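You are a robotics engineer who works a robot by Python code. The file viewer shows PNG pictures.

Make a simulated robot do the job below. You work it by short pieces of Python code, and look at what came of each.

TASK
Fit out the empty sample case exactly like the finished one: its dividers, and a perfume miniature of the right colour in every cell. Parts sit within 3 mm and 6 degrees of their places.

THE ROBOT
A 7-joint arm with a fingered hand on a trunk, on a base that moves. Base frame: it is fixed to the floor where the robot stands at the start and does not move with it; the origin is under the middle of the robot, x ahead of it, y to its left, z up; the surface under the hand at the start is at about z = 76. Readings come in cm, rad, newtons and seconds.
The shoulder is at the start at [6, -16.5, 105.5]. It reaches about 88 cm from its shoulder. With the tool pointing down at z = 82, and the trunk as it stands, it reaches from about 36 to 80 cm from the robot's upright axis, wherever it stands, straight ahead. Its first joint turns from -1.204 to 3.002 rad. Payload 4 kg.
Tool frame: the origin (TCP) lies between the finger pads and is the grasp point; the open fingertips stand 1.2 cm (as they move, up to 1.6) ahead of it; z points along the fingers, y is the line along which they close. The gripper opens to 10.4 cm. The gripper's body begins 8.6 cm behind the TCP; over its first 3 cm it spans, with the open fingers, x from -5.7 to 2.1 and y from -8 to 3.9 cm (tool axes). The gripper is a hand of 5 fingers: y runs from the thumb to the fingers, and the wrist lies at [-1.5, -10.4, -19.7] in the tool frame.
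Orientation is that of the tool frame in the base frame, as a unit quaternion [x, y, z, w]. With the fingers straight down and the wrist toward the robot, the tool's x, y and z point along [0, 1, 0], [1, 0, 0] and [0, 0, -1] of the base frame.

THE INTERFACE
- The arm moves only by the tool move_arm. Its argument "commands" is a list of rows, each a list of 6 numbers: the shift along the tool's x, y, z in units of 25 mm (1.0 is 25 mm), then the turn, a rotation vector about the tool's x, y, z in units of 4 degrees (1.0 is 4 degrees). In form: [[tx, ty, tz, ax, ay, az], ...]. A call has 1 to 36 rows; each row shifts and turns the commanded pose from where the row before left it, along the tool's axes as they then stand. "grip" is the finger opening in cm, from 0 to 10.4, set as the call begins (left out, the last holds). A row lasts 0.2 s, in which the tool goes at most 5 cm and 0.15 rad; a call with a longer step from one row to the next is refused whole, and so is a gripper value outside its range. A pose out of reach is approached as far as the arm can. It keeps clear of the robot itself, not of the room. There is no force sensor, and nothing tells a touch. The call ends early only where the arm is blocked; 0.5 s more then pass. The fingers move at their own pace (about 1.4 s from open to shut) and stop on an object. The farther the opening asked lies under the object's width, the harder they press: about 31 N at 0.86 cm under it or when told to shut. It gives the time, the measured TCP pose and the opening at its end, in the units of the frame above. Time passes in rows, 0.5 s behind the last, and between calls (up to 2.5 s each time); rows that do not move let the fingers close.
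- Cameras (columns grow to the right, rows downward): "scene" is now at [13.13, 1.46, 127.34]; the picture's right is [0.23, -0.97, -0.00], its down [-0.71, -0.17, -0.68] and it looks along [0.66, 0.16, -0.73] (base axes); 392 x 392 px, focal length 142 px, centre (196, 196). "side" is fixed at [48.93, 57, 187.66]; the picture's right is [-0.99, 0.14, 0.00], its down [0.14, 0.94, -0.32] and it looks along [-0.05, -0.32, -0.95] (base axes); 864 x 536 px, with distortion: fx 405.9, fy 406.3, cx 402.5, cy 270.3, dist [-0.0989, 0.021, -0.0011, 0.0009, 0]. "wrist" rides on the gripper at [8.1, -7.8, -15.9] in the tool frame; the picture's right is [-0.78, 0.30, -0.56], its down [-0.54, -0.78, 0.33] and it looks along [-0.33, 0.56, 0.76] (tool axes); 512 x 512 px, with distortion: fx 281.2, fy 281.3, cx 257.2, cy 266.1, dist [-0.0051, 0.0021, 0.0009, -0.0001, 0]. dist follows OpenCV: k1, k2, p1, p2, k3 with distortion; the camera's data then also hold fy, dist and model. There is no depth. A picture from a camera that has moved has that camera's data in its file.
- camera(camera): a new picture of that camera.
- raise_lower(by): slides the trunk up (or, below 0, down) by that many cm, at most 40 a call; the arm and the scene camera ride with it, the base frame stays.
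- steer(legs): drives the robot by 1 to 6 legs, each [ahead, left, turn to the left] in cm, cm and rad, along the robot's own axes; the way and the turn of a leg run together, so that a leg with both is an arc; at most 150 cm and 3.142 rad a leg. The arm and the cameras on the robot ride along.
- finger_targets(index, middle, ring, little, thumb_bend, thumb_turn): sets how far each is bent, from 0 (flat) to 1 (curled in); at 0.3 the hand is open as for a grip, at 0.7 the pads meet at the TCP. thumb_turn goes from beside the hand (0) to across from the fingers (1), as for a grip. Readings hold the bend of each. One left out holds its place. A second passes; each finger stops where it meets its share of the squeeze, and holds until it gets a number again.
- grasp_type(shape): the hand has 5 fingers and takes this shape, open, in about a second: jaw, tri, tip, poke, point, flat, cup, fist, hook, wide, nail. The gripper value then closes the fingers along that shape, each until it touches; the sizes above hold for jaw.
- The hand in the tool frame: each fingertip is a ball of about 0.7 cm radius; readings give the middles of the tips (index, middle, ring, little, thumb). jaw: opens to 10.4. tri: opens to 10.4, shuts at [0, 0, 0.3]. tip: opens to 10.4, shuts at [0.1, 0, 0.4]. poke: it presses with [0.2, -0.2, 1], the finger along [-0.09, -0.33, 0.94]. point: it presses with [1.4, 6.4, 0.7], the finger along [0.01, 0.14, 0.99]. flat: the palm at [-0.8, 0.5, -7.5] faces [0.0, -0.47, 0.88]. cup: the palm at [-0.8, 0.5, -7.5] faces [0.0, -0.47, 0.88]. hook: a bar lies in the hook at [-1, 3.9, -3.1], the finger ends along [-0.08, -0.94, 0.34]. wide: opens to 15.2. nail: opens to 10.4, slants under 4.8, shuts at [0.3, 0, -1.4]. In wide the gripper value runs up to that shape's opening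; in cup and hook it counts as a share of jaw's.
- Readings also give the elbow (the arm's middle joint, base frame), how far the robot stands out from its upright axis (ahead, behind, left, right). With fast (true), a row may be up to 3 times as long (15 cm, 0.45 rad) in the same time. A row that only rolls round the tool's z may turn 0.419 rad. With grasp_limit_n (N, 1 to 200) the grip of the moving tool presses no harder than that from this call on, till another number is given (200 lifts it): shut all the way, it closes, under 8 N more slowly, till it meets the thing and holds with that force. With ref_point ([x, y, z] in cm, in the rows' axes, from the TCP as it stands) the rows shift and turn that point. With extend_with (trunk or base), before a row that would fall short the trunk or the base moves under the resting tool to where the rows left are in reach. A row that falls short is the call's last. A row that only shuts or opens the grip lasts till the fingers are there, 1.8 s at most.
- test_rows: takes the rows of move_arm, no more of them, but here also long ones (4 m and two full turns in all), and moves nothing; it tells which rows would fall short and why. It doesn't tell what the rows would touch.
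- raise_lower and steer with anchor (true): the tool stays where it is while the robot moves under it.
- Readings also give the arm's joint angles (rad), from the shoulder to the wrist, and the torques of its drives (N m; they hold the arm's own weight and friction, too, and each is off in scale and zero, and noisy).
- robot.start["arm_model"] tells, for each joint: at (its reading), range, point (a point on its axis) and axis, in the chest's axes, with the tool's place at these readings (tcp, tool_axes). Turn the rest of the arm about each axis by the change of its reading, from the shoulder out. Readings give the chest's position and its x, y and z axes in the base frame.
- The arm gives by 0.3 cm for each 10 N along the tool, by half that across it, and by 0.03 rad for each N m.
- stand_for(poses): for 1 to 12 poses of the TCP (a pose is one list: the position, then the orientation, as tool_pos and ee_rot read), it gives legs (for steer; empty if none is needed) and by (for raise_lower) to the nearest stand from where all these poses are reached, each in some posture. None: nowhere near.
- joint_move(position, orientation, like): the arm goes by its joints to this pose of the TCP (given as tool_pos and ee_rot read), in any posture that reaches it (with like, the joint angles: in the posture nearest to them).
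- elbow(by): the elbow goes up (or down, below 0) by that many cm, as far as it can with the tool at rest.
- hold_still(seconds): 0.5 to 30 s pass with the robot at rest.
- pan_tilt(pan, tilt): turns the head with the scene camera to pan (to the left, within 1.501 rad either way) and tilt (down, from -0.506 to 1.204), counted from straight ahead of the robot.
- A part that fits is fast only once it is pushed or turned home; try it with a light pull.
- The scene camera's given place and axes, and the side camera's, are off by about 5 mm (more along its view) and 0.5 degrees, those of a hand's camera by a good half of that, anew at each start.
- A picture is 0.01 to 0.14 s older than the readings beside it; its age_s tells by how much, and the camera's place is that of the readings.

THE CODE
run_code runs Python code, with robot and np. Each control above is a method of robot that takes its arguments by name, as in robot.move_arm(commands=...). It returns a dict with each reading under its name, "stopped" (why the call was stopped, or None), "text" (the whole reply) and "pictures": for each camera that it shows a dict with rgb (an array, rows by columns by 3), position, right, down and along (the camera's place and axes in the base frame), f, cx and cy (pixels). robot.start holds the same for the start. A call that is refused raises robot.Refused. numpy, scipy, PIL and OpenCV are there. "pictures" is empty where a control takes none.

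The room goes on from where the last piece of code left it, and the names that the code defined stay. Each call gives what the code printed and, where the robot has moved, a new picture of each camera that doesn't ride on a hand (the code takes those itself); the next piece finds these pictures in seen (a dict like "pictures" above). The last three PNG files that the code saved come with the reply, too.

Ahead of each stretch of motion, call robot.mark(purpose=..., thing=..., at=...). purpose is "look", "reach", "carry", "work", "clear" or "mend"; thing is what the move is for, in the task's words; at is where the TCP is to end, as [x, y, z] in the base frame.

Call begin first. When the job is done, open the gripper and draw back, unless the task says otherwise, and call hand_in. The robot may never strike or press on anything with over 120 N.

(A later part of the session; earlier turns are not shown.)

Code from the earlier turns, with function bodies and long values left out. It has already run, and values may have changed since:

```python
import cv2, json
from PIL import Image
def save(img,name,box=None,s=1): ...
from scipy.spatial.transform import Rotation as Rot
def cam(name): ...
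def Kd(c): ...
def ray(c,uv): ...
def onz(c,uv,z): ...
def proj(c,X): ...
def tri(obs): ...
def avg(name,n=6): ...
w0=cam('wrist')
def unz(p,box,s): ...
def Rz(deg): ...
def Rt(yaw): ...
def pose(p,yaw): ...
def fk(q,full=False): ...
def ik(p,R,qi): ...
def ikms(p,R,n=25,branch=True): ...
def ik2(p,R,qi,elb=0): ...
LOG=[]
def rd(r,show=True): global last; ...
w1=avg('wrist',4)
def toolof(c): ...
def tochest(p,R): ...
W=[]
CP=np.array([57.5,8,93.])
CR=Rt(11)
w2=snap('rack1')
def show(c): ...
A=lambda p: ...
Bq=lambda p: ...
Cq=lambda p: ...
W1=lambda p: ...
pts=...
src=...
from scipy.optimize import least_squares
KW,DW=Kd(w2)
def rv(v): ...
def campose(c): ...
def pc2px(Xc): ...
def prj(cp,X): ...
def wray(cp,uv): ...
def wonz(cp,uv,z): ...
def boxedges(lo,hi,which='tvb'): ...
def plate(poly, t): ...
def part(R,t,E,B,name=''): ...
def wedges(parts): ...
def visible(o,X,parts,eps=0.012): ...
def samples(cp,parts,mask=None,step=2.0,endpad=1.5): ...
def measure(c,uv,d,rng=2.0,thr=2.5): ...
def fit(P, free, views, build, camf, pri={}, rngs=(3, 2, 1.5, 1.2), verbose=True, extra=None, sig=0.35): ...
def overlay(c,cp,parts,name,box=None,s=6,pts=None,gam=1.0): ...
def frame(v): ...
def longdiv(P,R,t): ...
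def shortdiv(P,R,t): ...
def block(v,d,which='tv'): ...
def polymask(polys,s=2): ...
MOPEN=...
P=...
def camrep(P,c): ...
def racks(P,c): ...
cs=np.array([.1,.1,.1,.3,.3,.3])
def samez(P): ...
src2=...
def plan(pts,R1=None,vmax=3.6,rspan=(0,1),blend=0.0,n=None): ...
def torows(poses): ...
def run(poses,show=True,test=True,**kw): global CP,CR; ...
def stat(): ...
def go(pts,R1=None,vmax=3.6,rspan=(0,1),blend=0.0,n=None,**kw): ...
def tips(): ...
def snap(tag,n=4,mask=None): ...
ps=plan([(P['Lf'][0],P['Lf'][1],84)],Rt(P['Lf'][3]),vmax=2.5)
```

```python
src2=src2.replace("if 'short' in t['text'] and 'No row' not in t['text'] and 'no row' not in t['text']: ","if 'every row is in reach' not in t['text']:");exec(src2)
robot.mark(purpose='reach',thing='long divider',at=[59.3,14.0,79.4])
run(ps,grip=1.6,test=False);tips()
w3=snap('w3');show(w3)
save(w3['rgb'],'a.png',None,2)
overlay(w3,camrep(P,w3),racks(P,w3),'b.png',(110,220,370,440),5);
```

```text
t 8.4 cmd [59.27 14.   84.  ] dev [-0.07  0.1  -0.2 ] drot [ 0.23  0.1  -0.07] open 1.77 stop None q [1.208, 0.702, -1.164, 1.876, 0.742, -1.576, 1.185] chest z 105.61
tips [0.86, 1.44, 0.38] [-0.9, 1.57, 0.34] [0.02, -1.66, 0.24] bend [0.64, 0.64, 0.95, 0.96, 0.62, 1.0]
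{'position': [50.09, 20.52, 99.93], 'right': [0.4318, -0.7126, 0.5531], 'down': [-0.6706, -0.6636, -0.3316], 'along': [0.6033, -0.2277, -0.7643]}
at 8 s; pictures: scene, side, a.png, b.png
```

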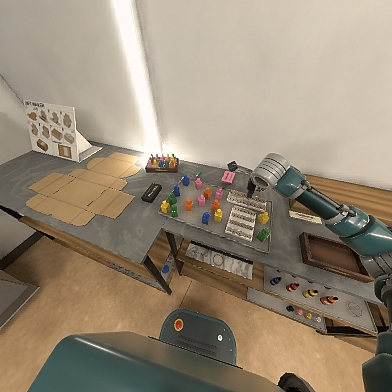

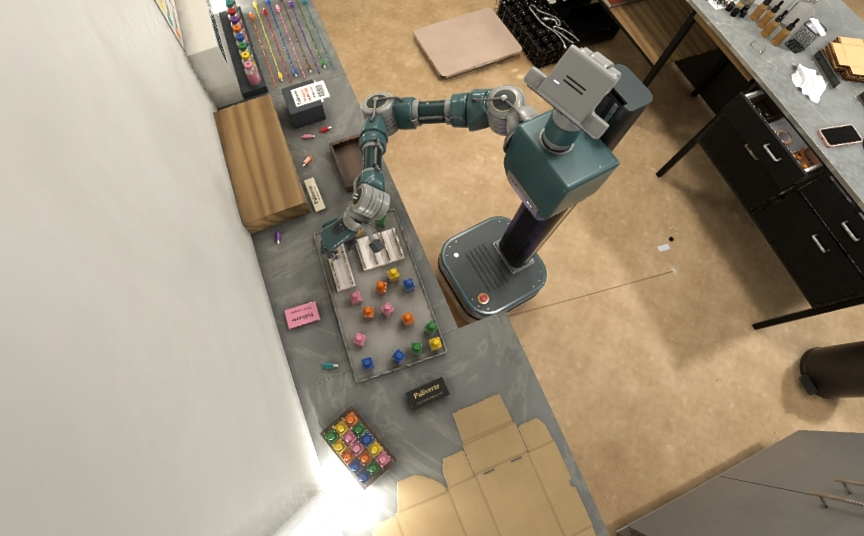

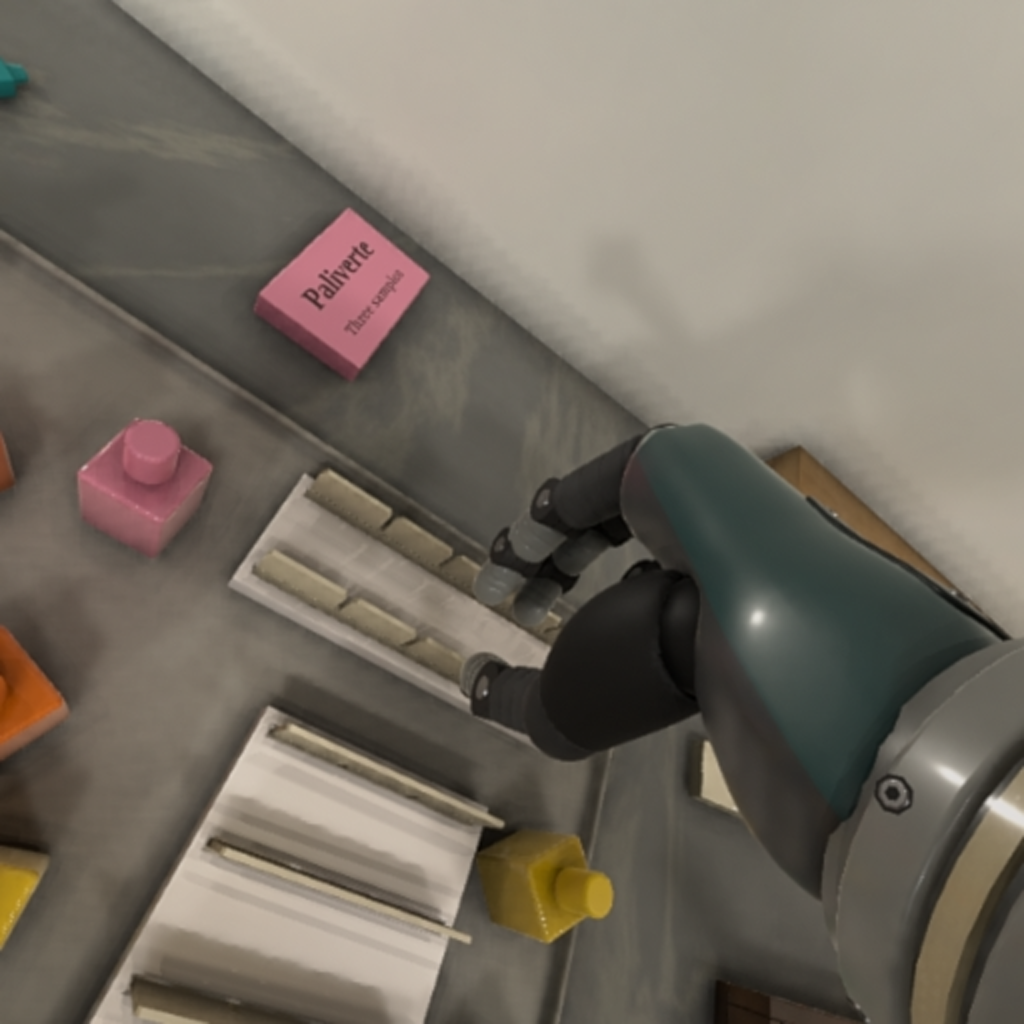

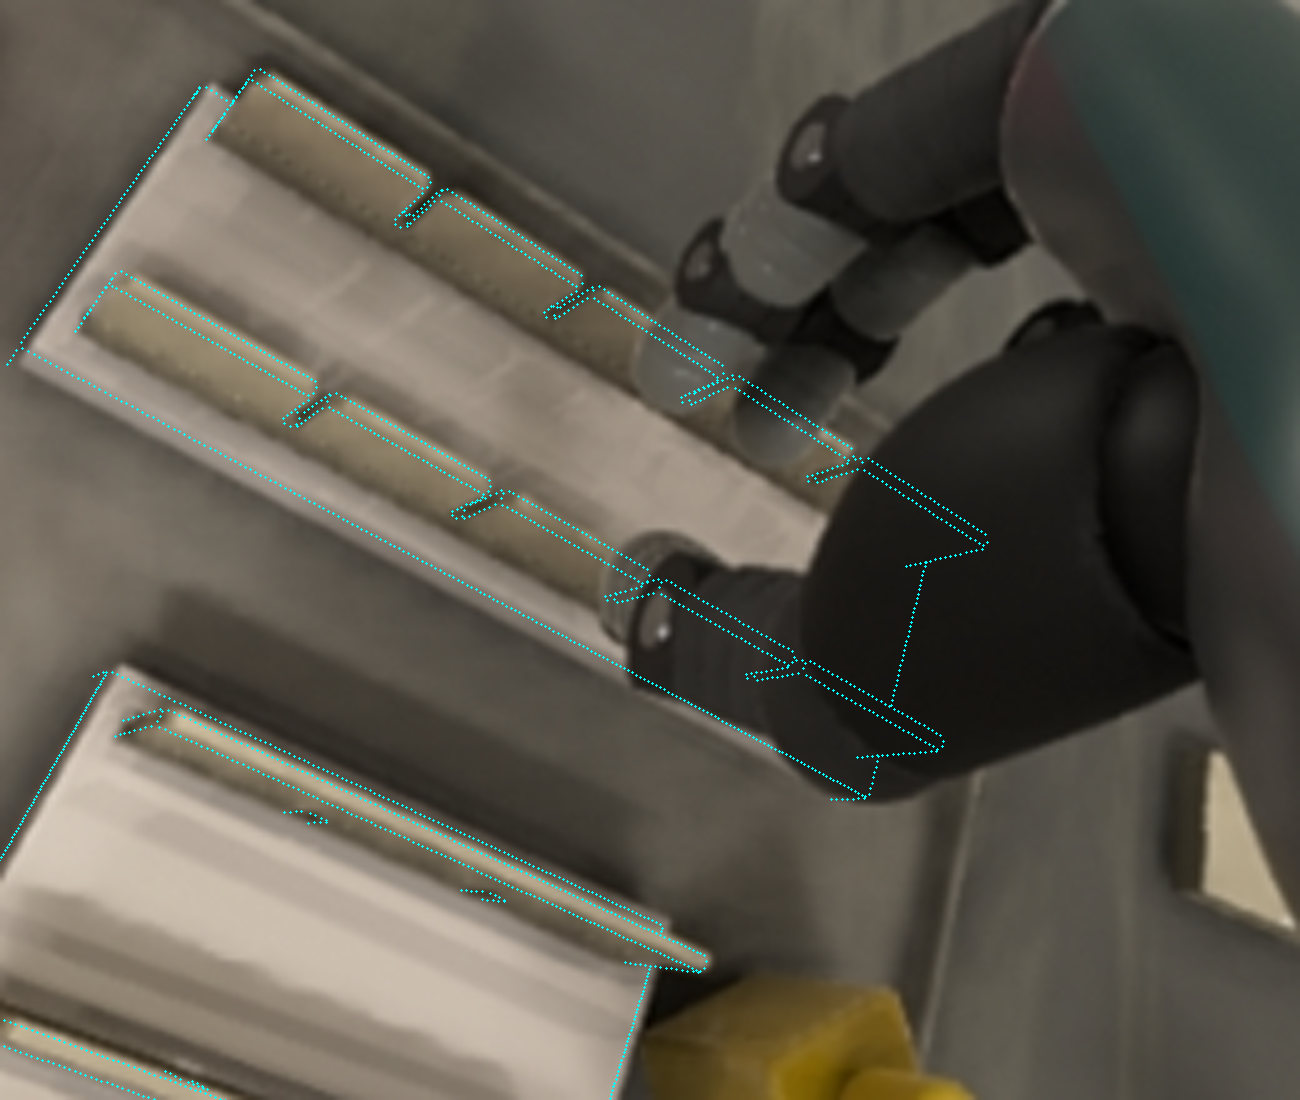

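```python
MNAR=polymask([[(470,590),(492,545),(535,490),(640,430),(720,425),(1024,640),(1024,1024),(870,1024),(820,900),(740,810),(695,720),(600,755),(560,762),(520,728),(470,715),(458,685),(470,655),(500,655),(540,668),(555,635),(520,628),(505,606),(480,603)]])
w3['mask']=MNAR
P['c_w3']=np.zeros(6)
cs=np.array([.12,.12,.12,.3,.3,.3])
fit(P,['c_w3'],[w3],racks,camrep,pri={'c_w3':(0,cs)},rngs=(4,3,2))
fit(P,['c_w1','c_w2','c_w3','Lf','Lb','S1','S2','S3','S4','RL','RS',('RLd',[0,1]),('RSd',[0,1]),('LD',[0,1,3]),('SD',[0,1]),('pitch',[0])],[w1,w2,w3],racks,camrep,pri={'c_w1':(0,cs),'c_w2':(0,cs),'c_w3':(0,cs)},extra=samez,rngs=(2,1.5))
w1['rd']=LOG[0];w0['rd']={k:v for k,v in robot.start.items() if k not in('pictures','text')}
def tool_fk(r):
    p,R=fk(np.array(r['joint angles']));A=np.array(r['chest axes']).T
    return A@p+np.array(r['chest position']),A@R
def tool_rd(r): return np.array(r['tool_pos']),Rot.from_quat(r['ee_rot']).as_matrix()
RC0=np.array([[-0.78,0.30,-0.56],[-0.54,-0.78,0.33],[-0.33,0.56,0.76]]).T
u,s,vt=np.linalg.svd(RC0);RC0=u@vt
def cmpr(c,cp):
    for nm,(p,R) in [('rd ',tool_rd(c['rd'])),('fk ',tool_fk(c['rd']))]+([('cmd',c['cmd'])] if 'cmd' in c else []):
        print('   ',nm,R.T@(cp[0]-p),np.degrees(Rot.from_matrix(R.T@cp[1]@RC0.T).as_rotvec()))
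for c in(w0,w1,w2,w3):
    print(c['tag'],'reported');cmpr(c,campose(c))
    if c is not w0:print(c['tag'],'vision');cmpr(c,camrep(P,c))
tp=np.array(last['fingertips'])[[0,1,4]]
cpn=(np.array([8.1,-7.8,-15.9]),RC0)
im=cv2.resize(w3['rgb'][260:370,215:305],None,fx=11,fy=11,interpolation=cv2.INTER_CUBIC);im=(255*(im/255.)**0.7).astype(np.uint8)
for t in tp:
    q=(prj(cpn,t)[0]-(215,260)+.5)*11;rad=0.7/np.linalg.norm(t-cpn[0])*281*11
    cv2.circle(im,tuple(int(x) for x in q),int(rad),(0,255,255),1)
save(im,'a.png')
```

```text
[('w3', 837, 0.16)]
  c_w3 [-0.024, 0.097, -0.023, 0.036, 0.269, -0.087] +- [0.038, 0.036, 0.022, 0.155, 0.18, 0.061]
[('w1', 641, 0.17), ('w2', 1075, 0.08), ('w3', 834, 0.09)]
  c_w1 [0.066, -0.016, -0.013, -0.217, -0.253, -0.086] +- [0.096, 0.105, 0.102, 0.2, 0.206, 0.186]
  c_w2 [-0.042, -0.033, 0.015, 0.003, -0.197, 0.068] +- [0.081, 0.086, 0.074, 0.223, 0.201, 0.181]
  c_w3 [-0.023, 0.049, -0.002, -0.069, 0.093, -0.07] +- [0.084, 0.092, 0.091, 0.219, 0.215, 0.185]
  Lf [59.3, 13.971, 79.761, 10.363] +- [0.112, 0.089, 0.18, 0.128]
  Lb [63.253, 14.686, 79.759, 10.386] +- [0.129, 0.091, 0.18, 0.142]
  S1 [43.564, 11.074, 79.769, 10.565] +- [0.086, 0.097, 0.18, 0.187]
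  S2 [47.226, 11.707, 79.763, 10.549] +- [0.085, 0.089, 0.18, 0.141]
  S3 [50.855, 12.377, 79.757, 10.361] +- [0.088, 0.091, 0.18, 0.12]
  S4 [54.496, 13.053, 79.764, 10.344] +- [0.096, 0.09, 0.18, 0.132]
  RL [61.303, 14.321, 77.269, 10.438] +- [0.125, 0.092, 0.196, 0.134]
  RS [49.024, 12.027, 77.269, 10.486] +- [0.088, 0.086, 0.195, 0.117]
  RLd [17.095, 5.475, 1.3] +- [0.095, 0.053]
  RSd [10.092, 12.552, 1.3] +- [0.054, 0.068]
  LD [16.054, 0.237, 3.0, 0.229, 1.5] +- [0.095, 0.008, 0.024]
  SD [9.062, 0.22, 3.0, 0.4, 1.5] +- [0.065, 0.004]
  pitch [3.098, 3.1] +- [0.02]
w0 reported
    rd  [  7.93  -7.97 -15.9 ] [ 0.06 -0.01  0.23]
    fk  [  7.63  -7.81 -15.78] [0.13 0.14 0.29]
w1 reported
    rd  [  8.18  -8.06 -15.75] [-0.11 -0.12  0.25]
    fk  [  7.67  -7.86 -15.68] [0.08 0.05 0.18]
w1 vision
    rd  [  8.15  -8.   -15.74] [-0.21 -0.29  0.3 ]
    fk  [  7.63  -7.81 -15.66] [-0.02 -0.12  0.23]
w2 reported
    rd  [  8.07  -7.85 -15.96] [0.09 0.02 0.22]
    fk  [  7.76  -7.8  -15.95] [0.1  0.18 0.21]
    cmd [  8.08  -7.72 -16.  ] [0.33 0.13 0.51]
w2 vision
    rd  [  8.04  -7.9  -15.98] [-0.02  0.    0.18]
    fk  [  7.73  -7.84 -15.97] [-0.02  0.16  0.17]
    cmd [  8.06  -7.77 -16.01] [0.22 0.11 0.47]
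w3 reported
    rd  [  8.02  -7.83 -16.09] [ 0.13 -0.03  0.27]
    fk  [  7.78  -7.78 -15.96] [0.19 0.13 0.33]
    cmd [  8.06  -7.86 -15.93] [0.19 0.22 0.35]
w3 vision
    rd  [  8.07  -7.85 -16.09] [ 0.19 -0.06  0.31]
    fk  [  7.83  -7.8  -15.96] [0.24 0.1  0.37]
    cmd [  8.12  -7.87 -15.93] [0.25 0.19 0.39]
at 8 s; pictures: a.png
```

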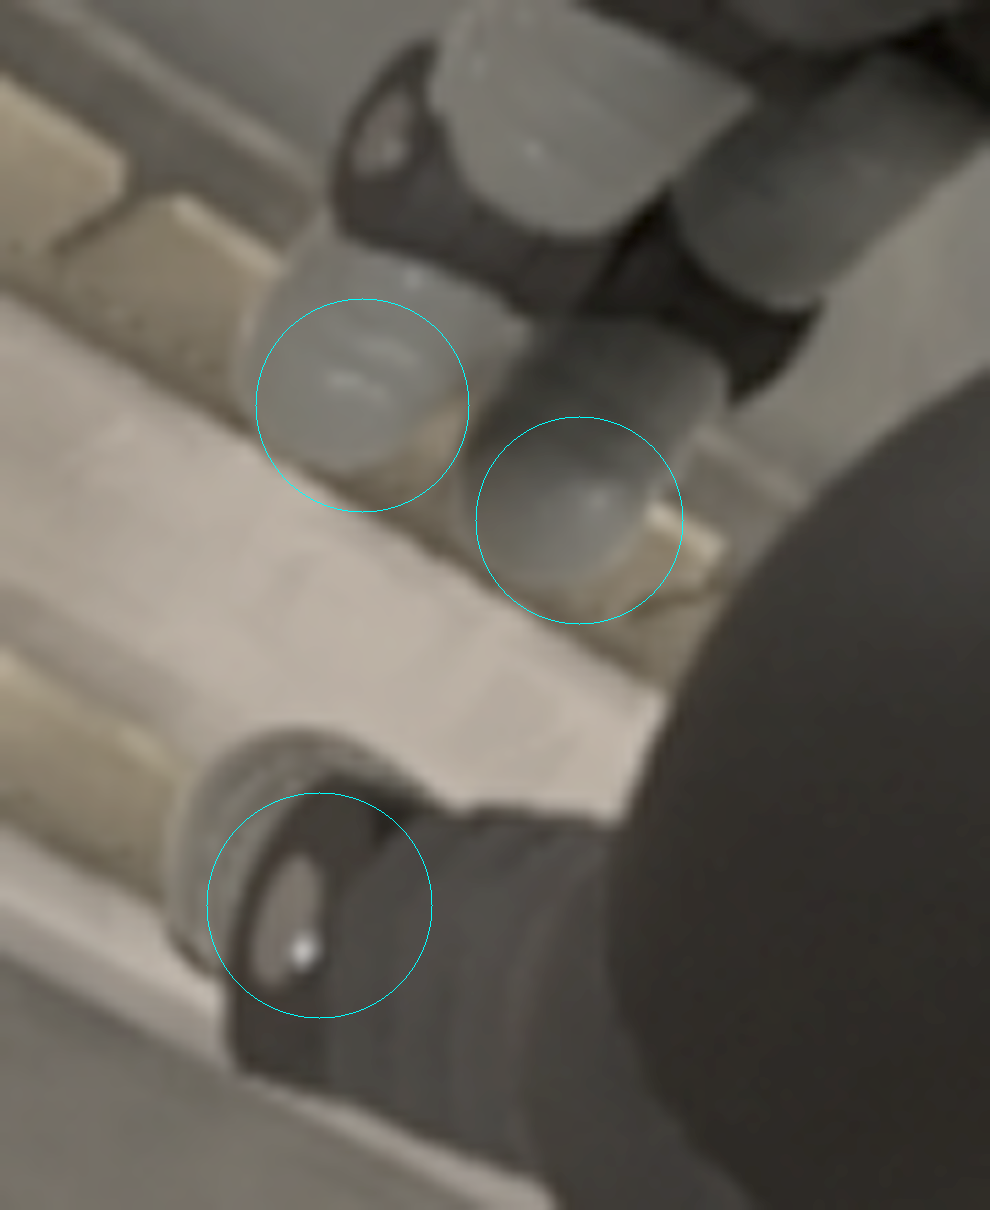

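```python
MNp=np.array([8.08,-7.82,-15.93]);MNR=rv(np.radians([0.15,0.08,0.3]))@RC0
P['mc']=np.zeros(6)
def camm(P,c):
    o,R=campose(c);m=P['mc'];v=P.get('n_'+c['tag'])
    o=o+R@m[:3];R=R@rv(m[3:]/100)
    if v is not None: o=o+v[:3];R=rv(v[3:]/100)@R
    return o,R
def mount(P): m=P['mc'];return MNp+MNR@m[:3],MNR@rv(m[3:]/100)
def tool(c):
    o,R=campose(c);Rtl=R@MNR.T
    return o-Rtl@MNp,Rtl
TIPOBS=[(np.array(w3['rd']['fingertips'][i]),unz(p,(215,260),11)) for i,p in((0,(342,366)),(1,(562,486)),(4,(298,858)))]
def tipres(P): return np.concatenate([(prj(mount(P),t)[0]-p)/0.7 for t,p in TIPOBS])
ms=np.array([.25,.25,.25,.5,.5,.5])
for k in('w1','w2','w3'):P['n_'+k]=np.zeros(6)
ns=np.array([.01,.01,.01,.02,.02,.02])
fit(P,['mc','n_w1','n_w2','n_w3','Lf','Lb','S1','S2','S3','S4','RL','RS',('RLd',[0,1]),('RSd',[0,1]),('LD',[0,1,3]),('SD',[0,1]),('pitch',[0])],[w1,w2,w3],racks,camm,pri={'mc':(0,ms),'n_w1':(0,ns),'n_w2':(0,ns),'n_w3':(0,ns)},extra=lambda P:np.r_[samez(P),tipres(P)],rngs=(3,2.5,2,1.5))
print(tipres(P),mount(P)[0])
overlay(w1,camm(P,w1),racks(P,w1),'a.png');overlay(w3,camm(P,w3),racks(P,w3),'b.png');
```

```text
[('w1', 657, 0.14), ('w2', 1119, 0.07), ('w3', 849, 0.08)]
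  mc [-0.002, 0.089, -0.029, -0.258, 0.705, 0.287] +- [0.041, 0.055, 0.186, 0.194, 0.124, 0.187]
  n_w1 [0.001, 0.0, -0.002, -0.001, -0.0, -0.003] +- [0.01, 0.01, 0.01, 0.02, 0.02, 0.02]
  n_w2 [-0.001, -0.001, 0.005, -0.002, -0.002, 0.004] +- [0.008, 0.008, 0.009, 0.019, 0.018, 0.019]
  n_w3 [-0.001, 0.001, -0.003, 0.002, 0.002, -0.002] +- [0.009, 0.009, 0.009, 0.02, 0.02, 0.02]
  Lf [59.385, 13.779, 79.857, 10.078] +- [0.088, 0.069, 0.149, 0.157]
  Lb [63.362, 14.385, 79.857, 10.165] +- [0.087, 0.068, 0.15, 0.167]
  S1 [43.568, 10.987, 79.862, 10.102] +- [0.095, 0.091, 0.15, 0.182]
  S2 [47.226, 11.555, 79.854, 10.148] +- [0.093, 0.08, 0.149, 0.149]
  S3 [50.846, 12.21, 79.85, 10.036] +- [0.091, 0.08, 0.15, 0.137]
  S4 [54.479, 12.864, 79.859, 10.081] +- [0.09, 0.074, 0.15, 0.155]
  RL [61.305, 14.088, 77.332, 10.148] +- [0.089, 0.068, 0.148, 0.163]
  RS [49.026, 11.873, 77.333, 10.12] +- [0.092, 0.074, 0.146, 0.124]
  RLd [17.078, 5.481, 1.3] +- [0.029, 0.044]
  RSd [10.081, 12.533, 1.3] +- [0.016, 0.017]
  LD [16.23, 0.0, 3.0, 0.147, 1.5] +- [0.044, 0.007, 0.025]
  SD [9.086, 0.219, 3.0, 0.4, 1.5] +- [0.049, 0.004]
  pitch [3.134, 3.1] +- [0.014]
[-0.15  0.03 -0.46 -0.8   0.47  0.67] [  8.04  -7.91 -15.92]
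at 8 s; pictures: a.png, b.png
```

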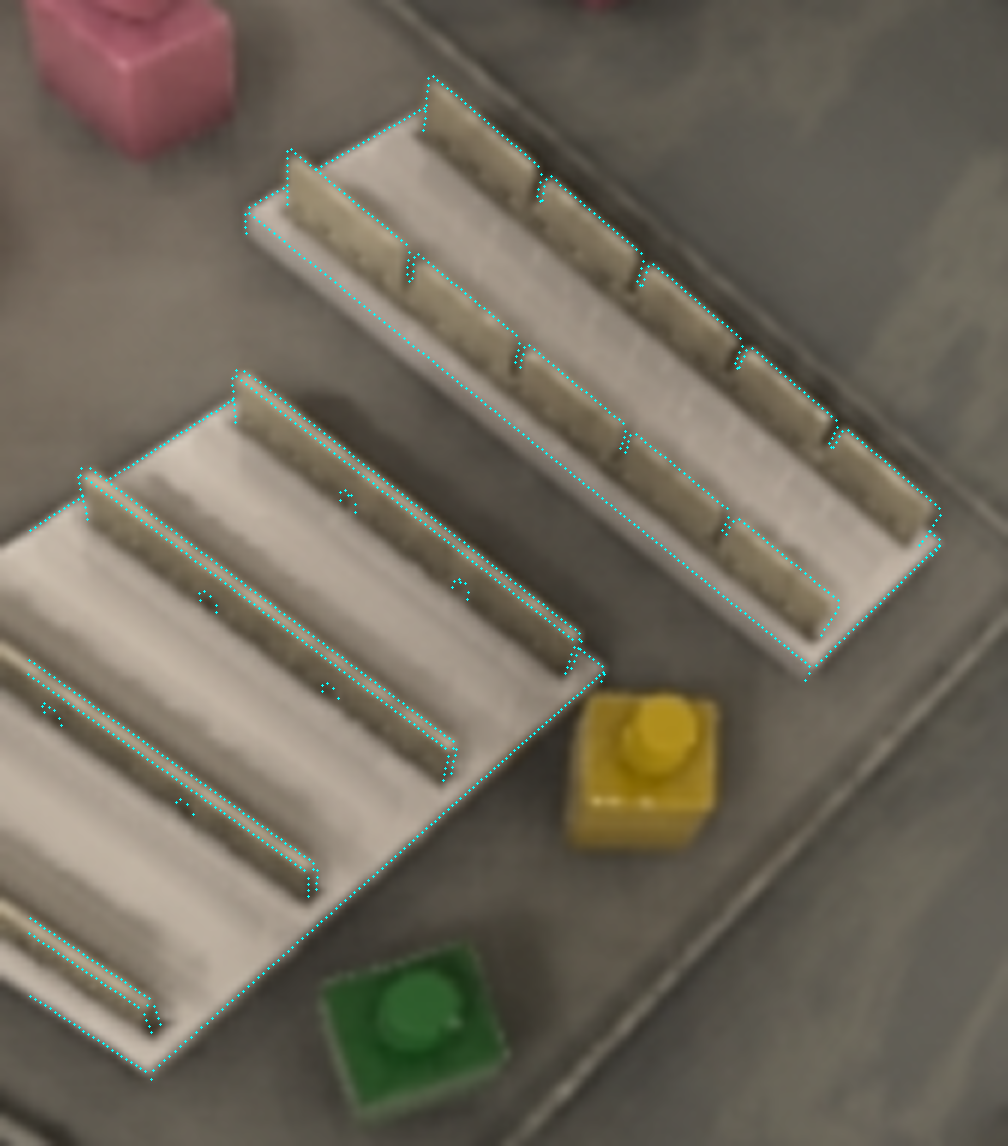

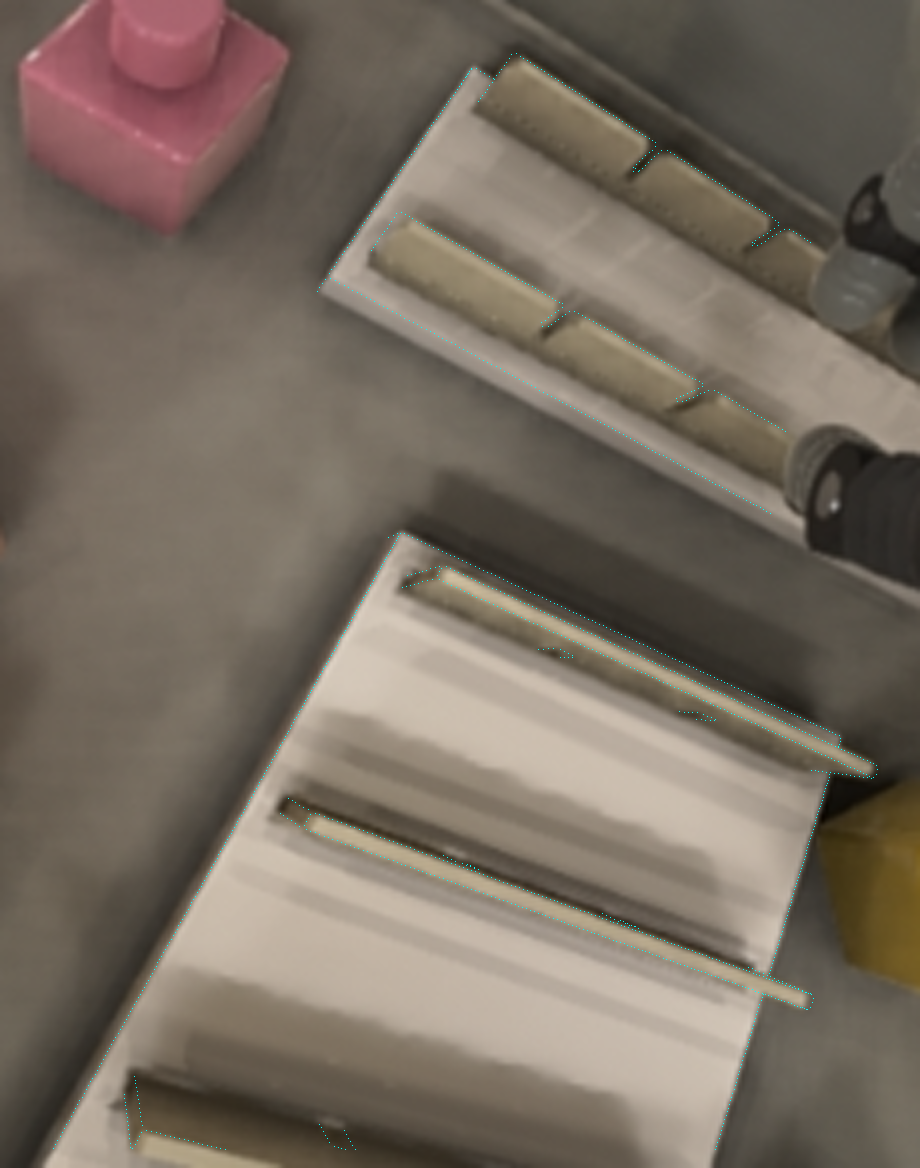

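```python
src=src.replace("m,n,w,ok=measure(c,uv,d,rg);ms.append","m,n,w,ok=measure(c,uv,d,rg);ok&=own(cp,ps,c,I,uv,d,m);ms.append")
src+=r'''
from scipy.spatial import cKDTree
def own(cp,ps,c,I,uv,d,m):
    I2,S2,uv2,d2=samples(cp,ps,None,step=0.3,endpad=0.0)
    dist,j=cKDTree(uv2).query(m)
    return (I2[j]==I)|(dist>np.linalg.norm(m-uv,axis=1)-0.05)
'''
open('lib.py','w').write(src);exec(src)
P['LD'][:]=[16.0,0.21,3.0,0.32,1.5];P['SD'][1]=0.21;P['pitch'][:]=3.1
for k in('Lf','Lb'):P[k][0]-=0.1
for k in('w1','w2','w3'):del P['n_'+k]
fit(P,['mc','Lf','Lb','S1','S2','S3','S4','RL','RS',('RLd',[0,1]),('RSd',[0,1]),('LD',[0,3]),('SD',[0]),('pitch',[0])],[w1,w2,w3],racks,camm,pri={'mc':(0,ms)},extra=lambda P:np.r_[samez(P),tipres(P)],rngs=(2,2,1.5,1.5))
print(tipres(P),mount(P)[0])
overlay(w3,camm(P,w3),racks(P,w3),'a.png',(110,225,240,350),10);overlay(w2,camm(P,w2),racks(P,w2),'b.png',(140,255,235,345),12);
```

```text
[('w1', 570, 0.19), ('w2', 1021, 0.09), ('w3', 802, 0.09)]
  mc [0.008, 0.099, -0.002, -0.225, 0.662, 0.352] +- [0.036, 0.045, 0.131, 0.139, 0.094, 0.136]
  Lf [59.289, 13.752, 79.845, 10.026] +- [0.061, 0.049, 0.105, 0.124]
  Lb [63.241, 14.435, 79.845, 10.09] +- [0.06, 0.047, 0.106, 0.141]
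  S1 [43.591, 10.98, 79.848, 10.115] +- [0.066, 0.071, 0.106, 0.159]
  S2 [47.242, 11.573, 79.844, 10.144] +- [0.064, 0.059, 0.105, 0.125]
  S3 [50.862, 12.218, 79.841, 10.048] +- [0.064, 0.061, 0.107, 0.107]
  S4 [54.489, 12.876, 79.848, 10.036] +- [0.063, 0.053, 0.107, 0.127]
  RL [61.301, 14.091, 77.351, 10.127] +- [0.065, 0.047, 0.106, 0.131]
  RS [49.044, 11.885, 77.351, 10.107] +- [0.064, 0.051, 0.105, 0.096]
  RLd [17.056, 5.466, 1.3] +- [0.027, 0.044]
  RSd [10.064, 12.522, 1.3] +- [0.014, 0.014]
  LD [16.044, 0.21, 3.0, 0.243, 1.5] +- [0.045, 0.025]
  SD [9.05, 0.21, 3.0, 0.4, 1.5] +- [0.051]
  pitch [3.098, 3.1] +- [0.012]
[-0.19  0.02 -0.44 -0.81  0.46  0.75] [  8.02  -7.9  -15.9 ]
at 8 s; pictures: a.png, b.png
```

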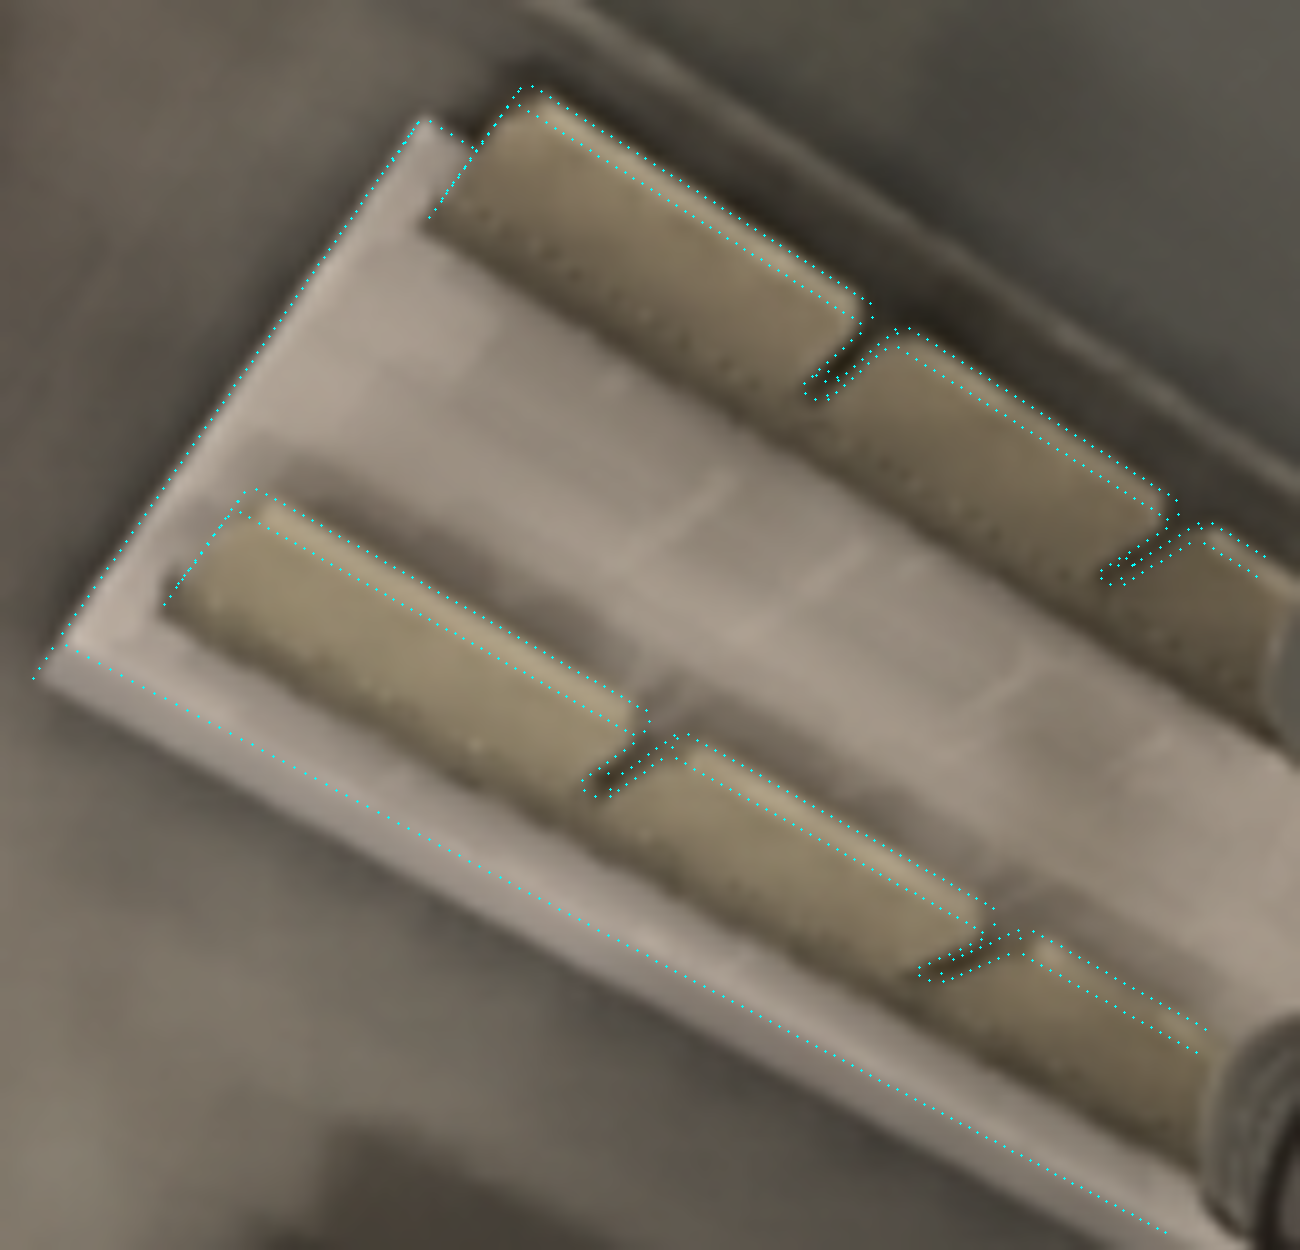

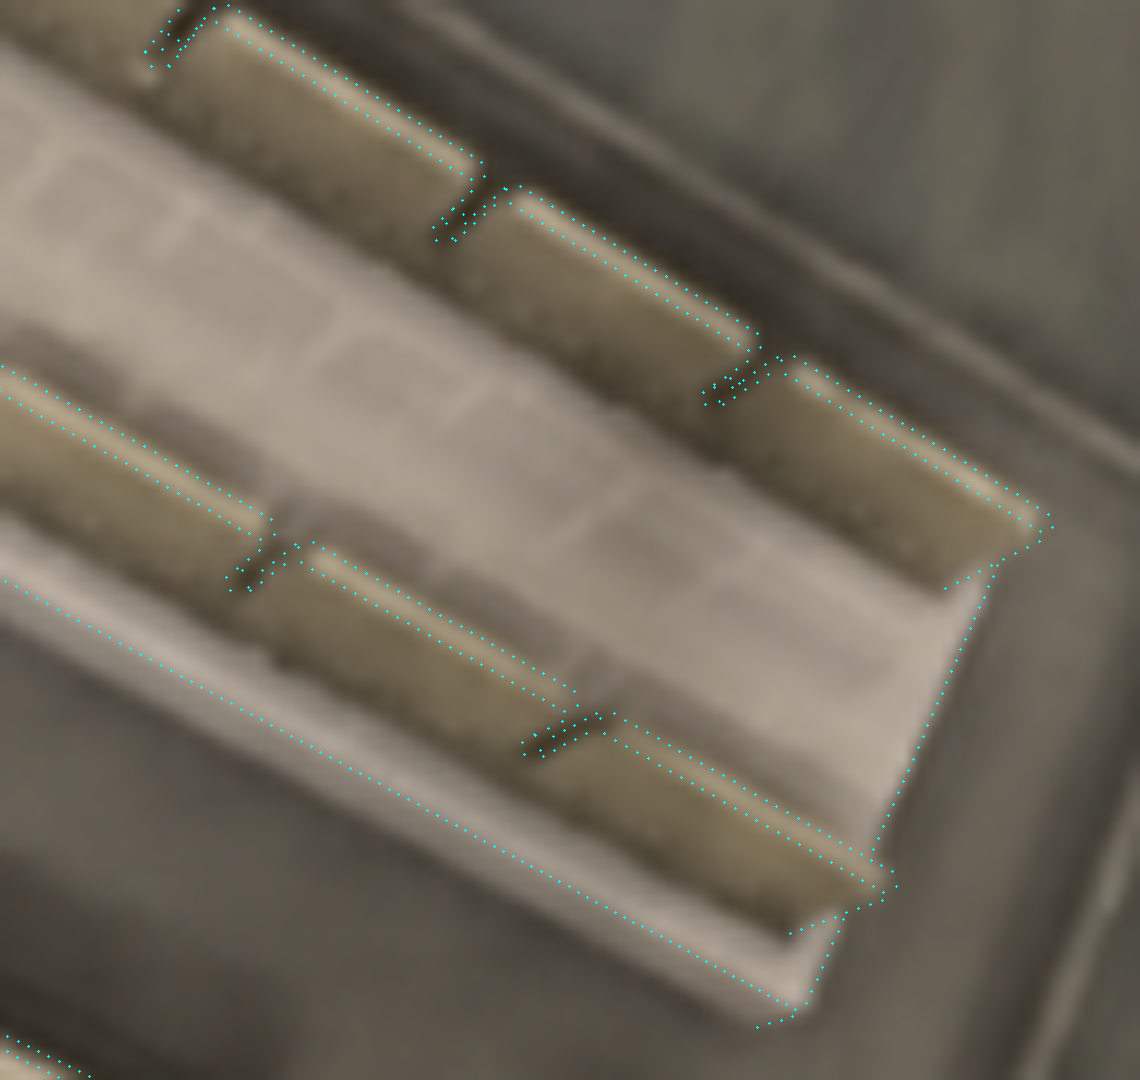

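```python
def here(n=1):
    c=cam('wrist');return tool(c)
def err(c=None):
    p,R=tool(c or cam('wrist'));return p-CP,np.degrees(Rot.from_matrix(R@CR.T).as_rotvec())
print(err(w2),err(w3))
G=P['Lf'][:3]+Rt(10.05)@np.array([0,0.05,0.35])
robot.mark(purpose='reach',thing='long divider',at=list(G))
go([G],Rt(10.05),vmax=1.8)
w4=snap('w4',mask=MNAR);print(err(w4))
overlay(w4,camm(P,w4),racks(P,w4),'a.png',(90,200,350,420),5,gam=0.8);
```

```text
(array([-1.75, -6.01,  9.04]), array([0.01, 0.18, 0.42])) (array([-0.06,  0.01, -0.02]), array([ 0.13,  0.07, -0.05]))
t 9.7 cmd [59.34 13.76 79.49] dev [-0.04 -0.09 -0.  ] drot [0.32 0.03 0.25] open 1.57 stop None q [1.126, 0.714, -1.194, 1.864, 0.667, -1.501, 1.204] chest z 105.61
(array([ 0.02, -0.2 , -0.05]), array([0.29, 0.02, 0.34]))
at 10 s; pictures: scene, side, a.png
```

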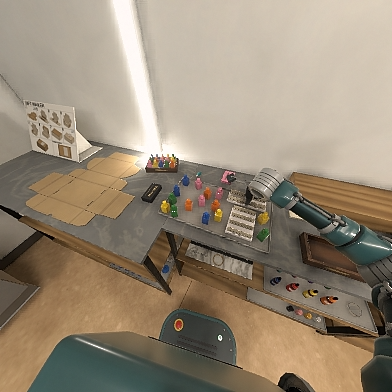

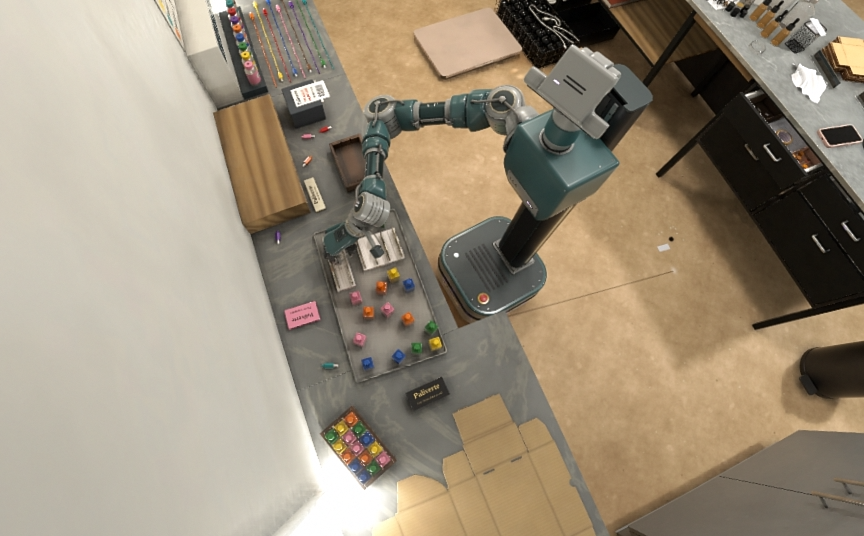

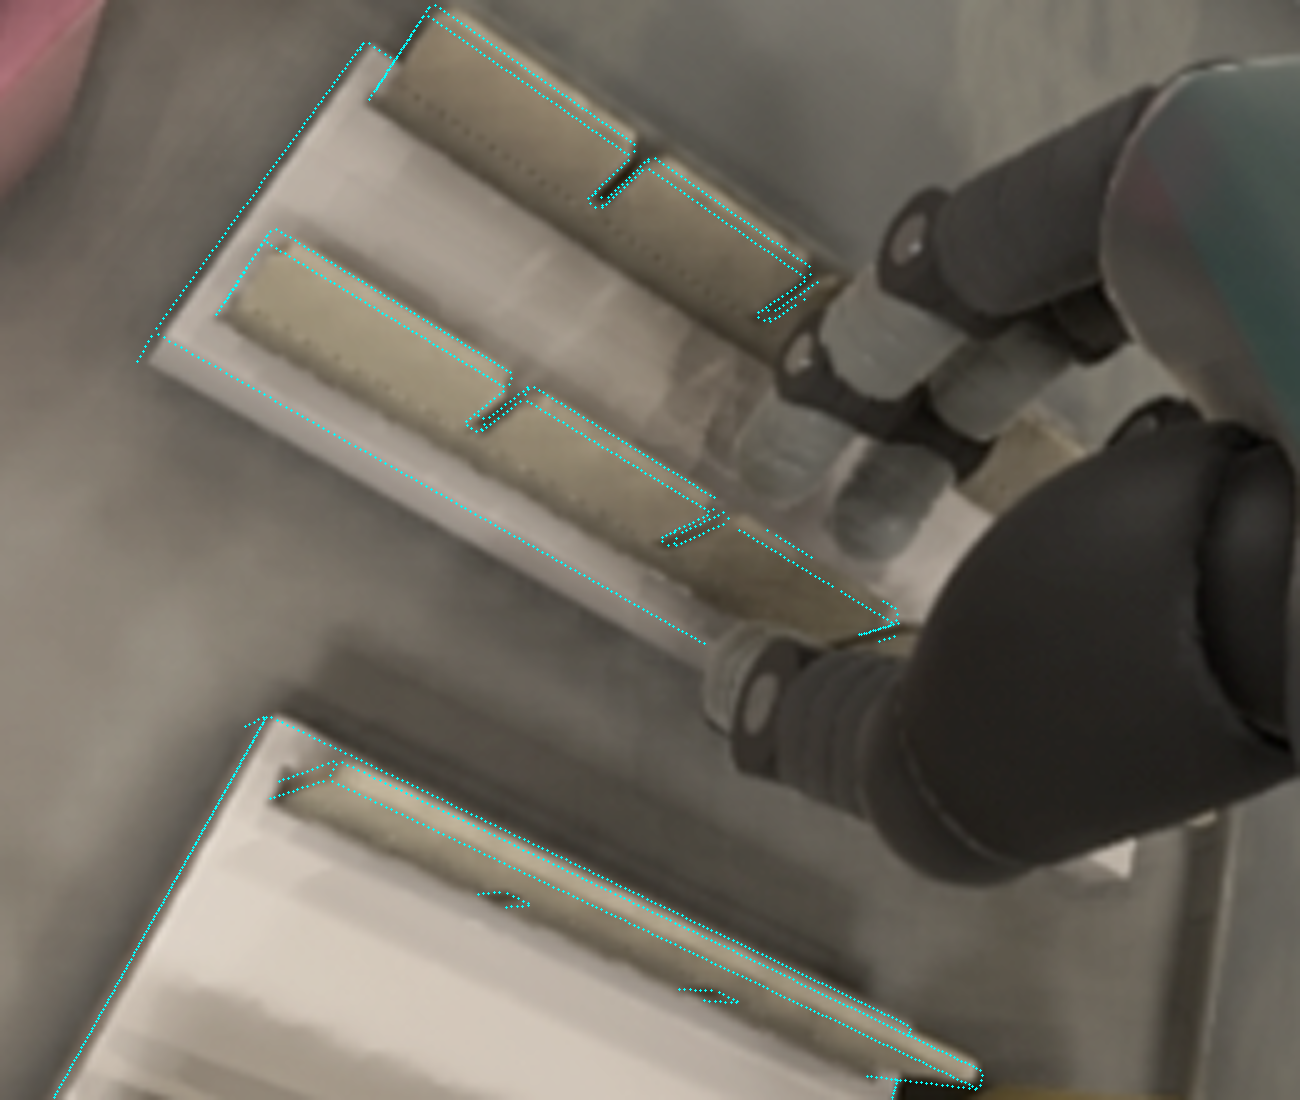

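```python
import copy
Q=copy.deepcopy(P);Q['n_w4']=np.zeros(6)
fit(Q,['n_w4'],[w4],racks,camm,pri={'n_w4':(0,np.array([.15,.15,.15,.5,.5,.5]))},rngs=(4,3,2,1.5))
overlay(w4,camm(Q,w4),racks(Q,w4),'a.png',(90,180,350,420),5,gam=0.8);
save(w4['rgb'],'b.png',None,2)
tips();print(last['joint torques'],LOG[-2]['joint torques'])
cmpr(w4,campose(w4))
```

```text
[('w4', 832, 0.11)]
  n_w4 [-0.108, 0.1, 0.101, -0.01, -0.135, -0.125] +- [0.034, 0.026, 0.022, 0.146, 0.21, 0.048]
tips [0.84, 1.53, 0.37] [-0.9, 1.57, 0.34] [0.0, -1.6, 0.38] bend [0.64, 0.64, 0.95, 0.96, 0.64, 1.0]
[14.92, 0.75, 6.41, 1.58, -0.67, 0.3, -0.01] [14.53, 0.78, 6.57, 1.08, -0.61, 0.45, -0.03]
    rd  [  7.96  -7.8  -15.88] [0.14 0.04 0.21]
    fk  [  7.66  -7.73 -15.95] [0.03 0.33 0.17]
    cmd [  7.76  -7.9  -15.92] [ 0.12  0.36 -0.05]
at 10 s; pictures: a.png, b.png
```

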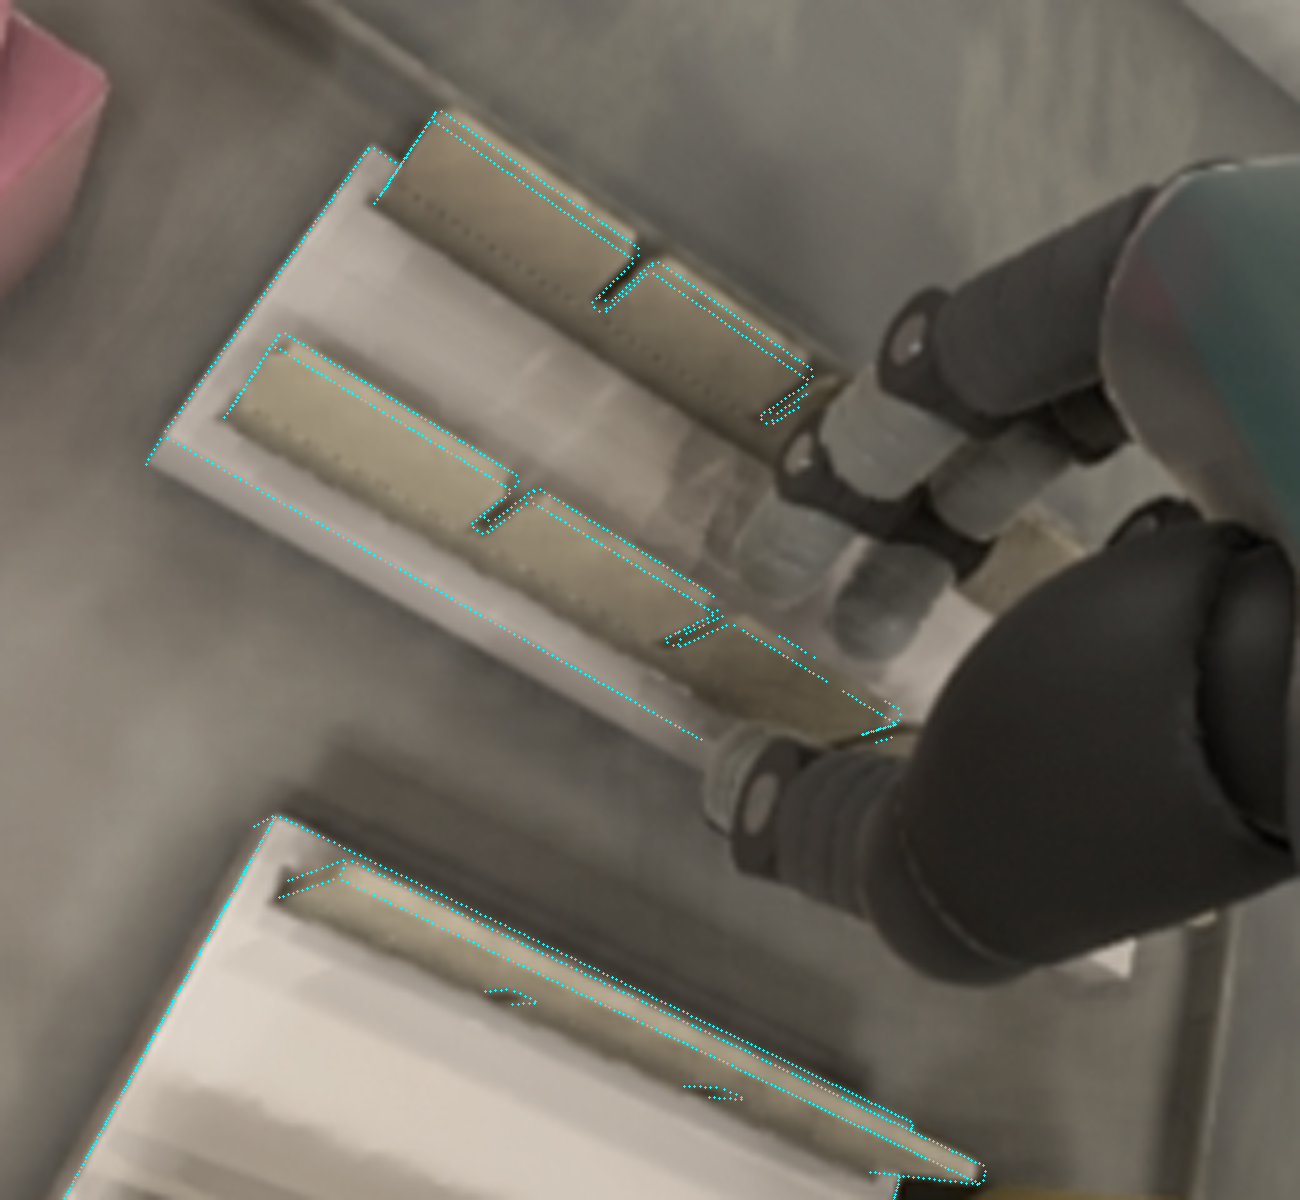

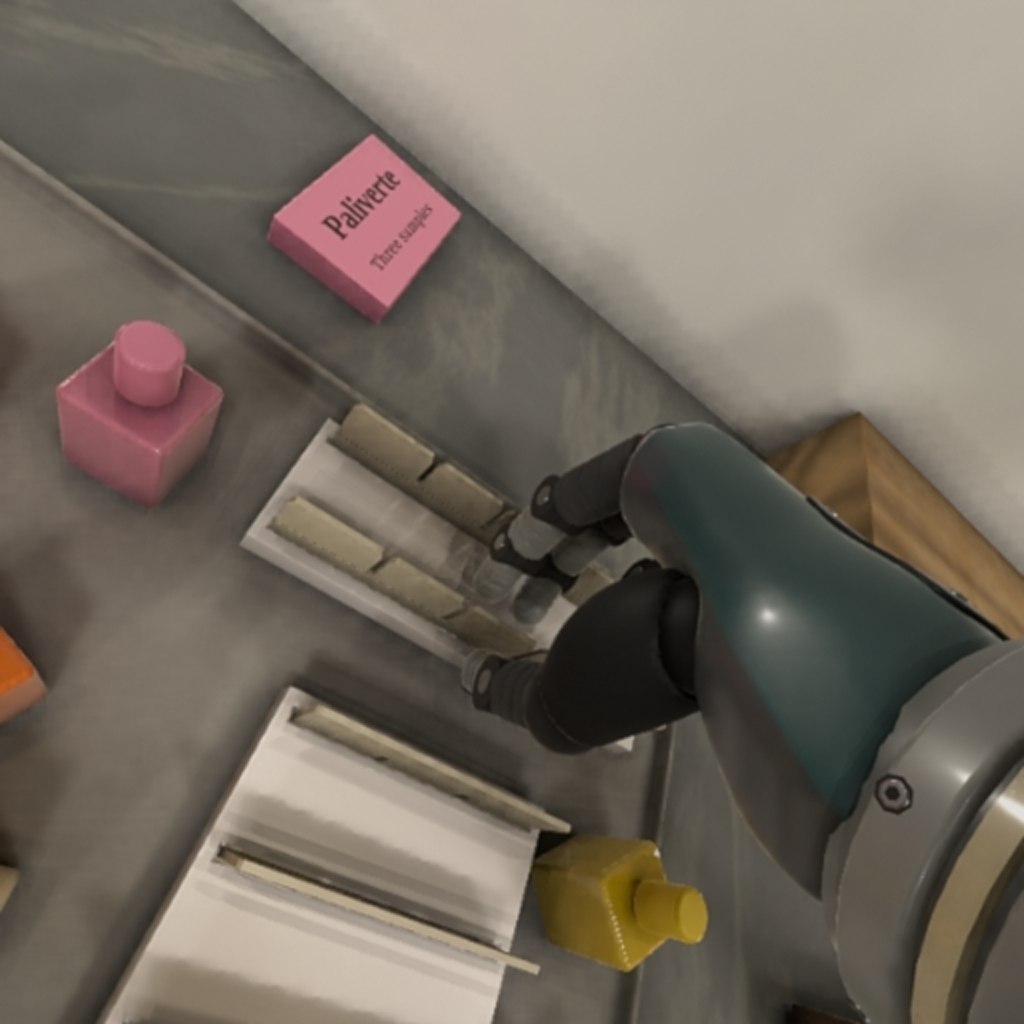

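```python
mp=mount(P)
def onx(uv,x):
    D=wray(mp,uv);return mp[0]+D*((x-mp[0][0])/D[:,0])[:,None]
for nm,p in (('DIP',(800,452)),('PIP',(908,343)),('thumbIP',(762,800))):
    uv=unz(p,(90,180),5);print(nm,onx(uv,1.5),onx(uv,1.7),onx(uv,0.9))
save((255*(w4['rgb']/255.)**0.6).astype(np.uint8),'a.png',(205,225,325,375),9)
save((255*(w3['rgb']/255.)**0.6).astype(np.uint8),'b.png',(205,225,325,375),9)
Q2=copy.deepcopy(Q);Q2['Lb']=np.r_[Q2['Lb'],0,0]
fit(Q2,[('Lb',[0,1,3,4])],[w4],racks,camm,rngs=(4,3,2,1.5))
```

```text
DIP [[ 1.5   2.78 -0.34]] [[ 1.7   2.45 -0.81]] [[0.9  3.76 1.1 ]]
PIP [[ 1.5   3.77 -2.47]] [[ 1.7   3.41 -2.88]] [[ 0.9   4.84 -1.23]]
thumbIP [[ 1.5  -2.91 -2.81]] [[ 1.7  -3.06 -3.21]] [[ 0.9  -2.45 -1.61]]
[('w4', 870, 0.1)]
  Lb [63.425, 14.466, 79.845, 10.055, -1.325, 0.0] +- [0.024, 0.012, 0.258, 3.249]
at 10 s; pictures: a.png, b.png
```

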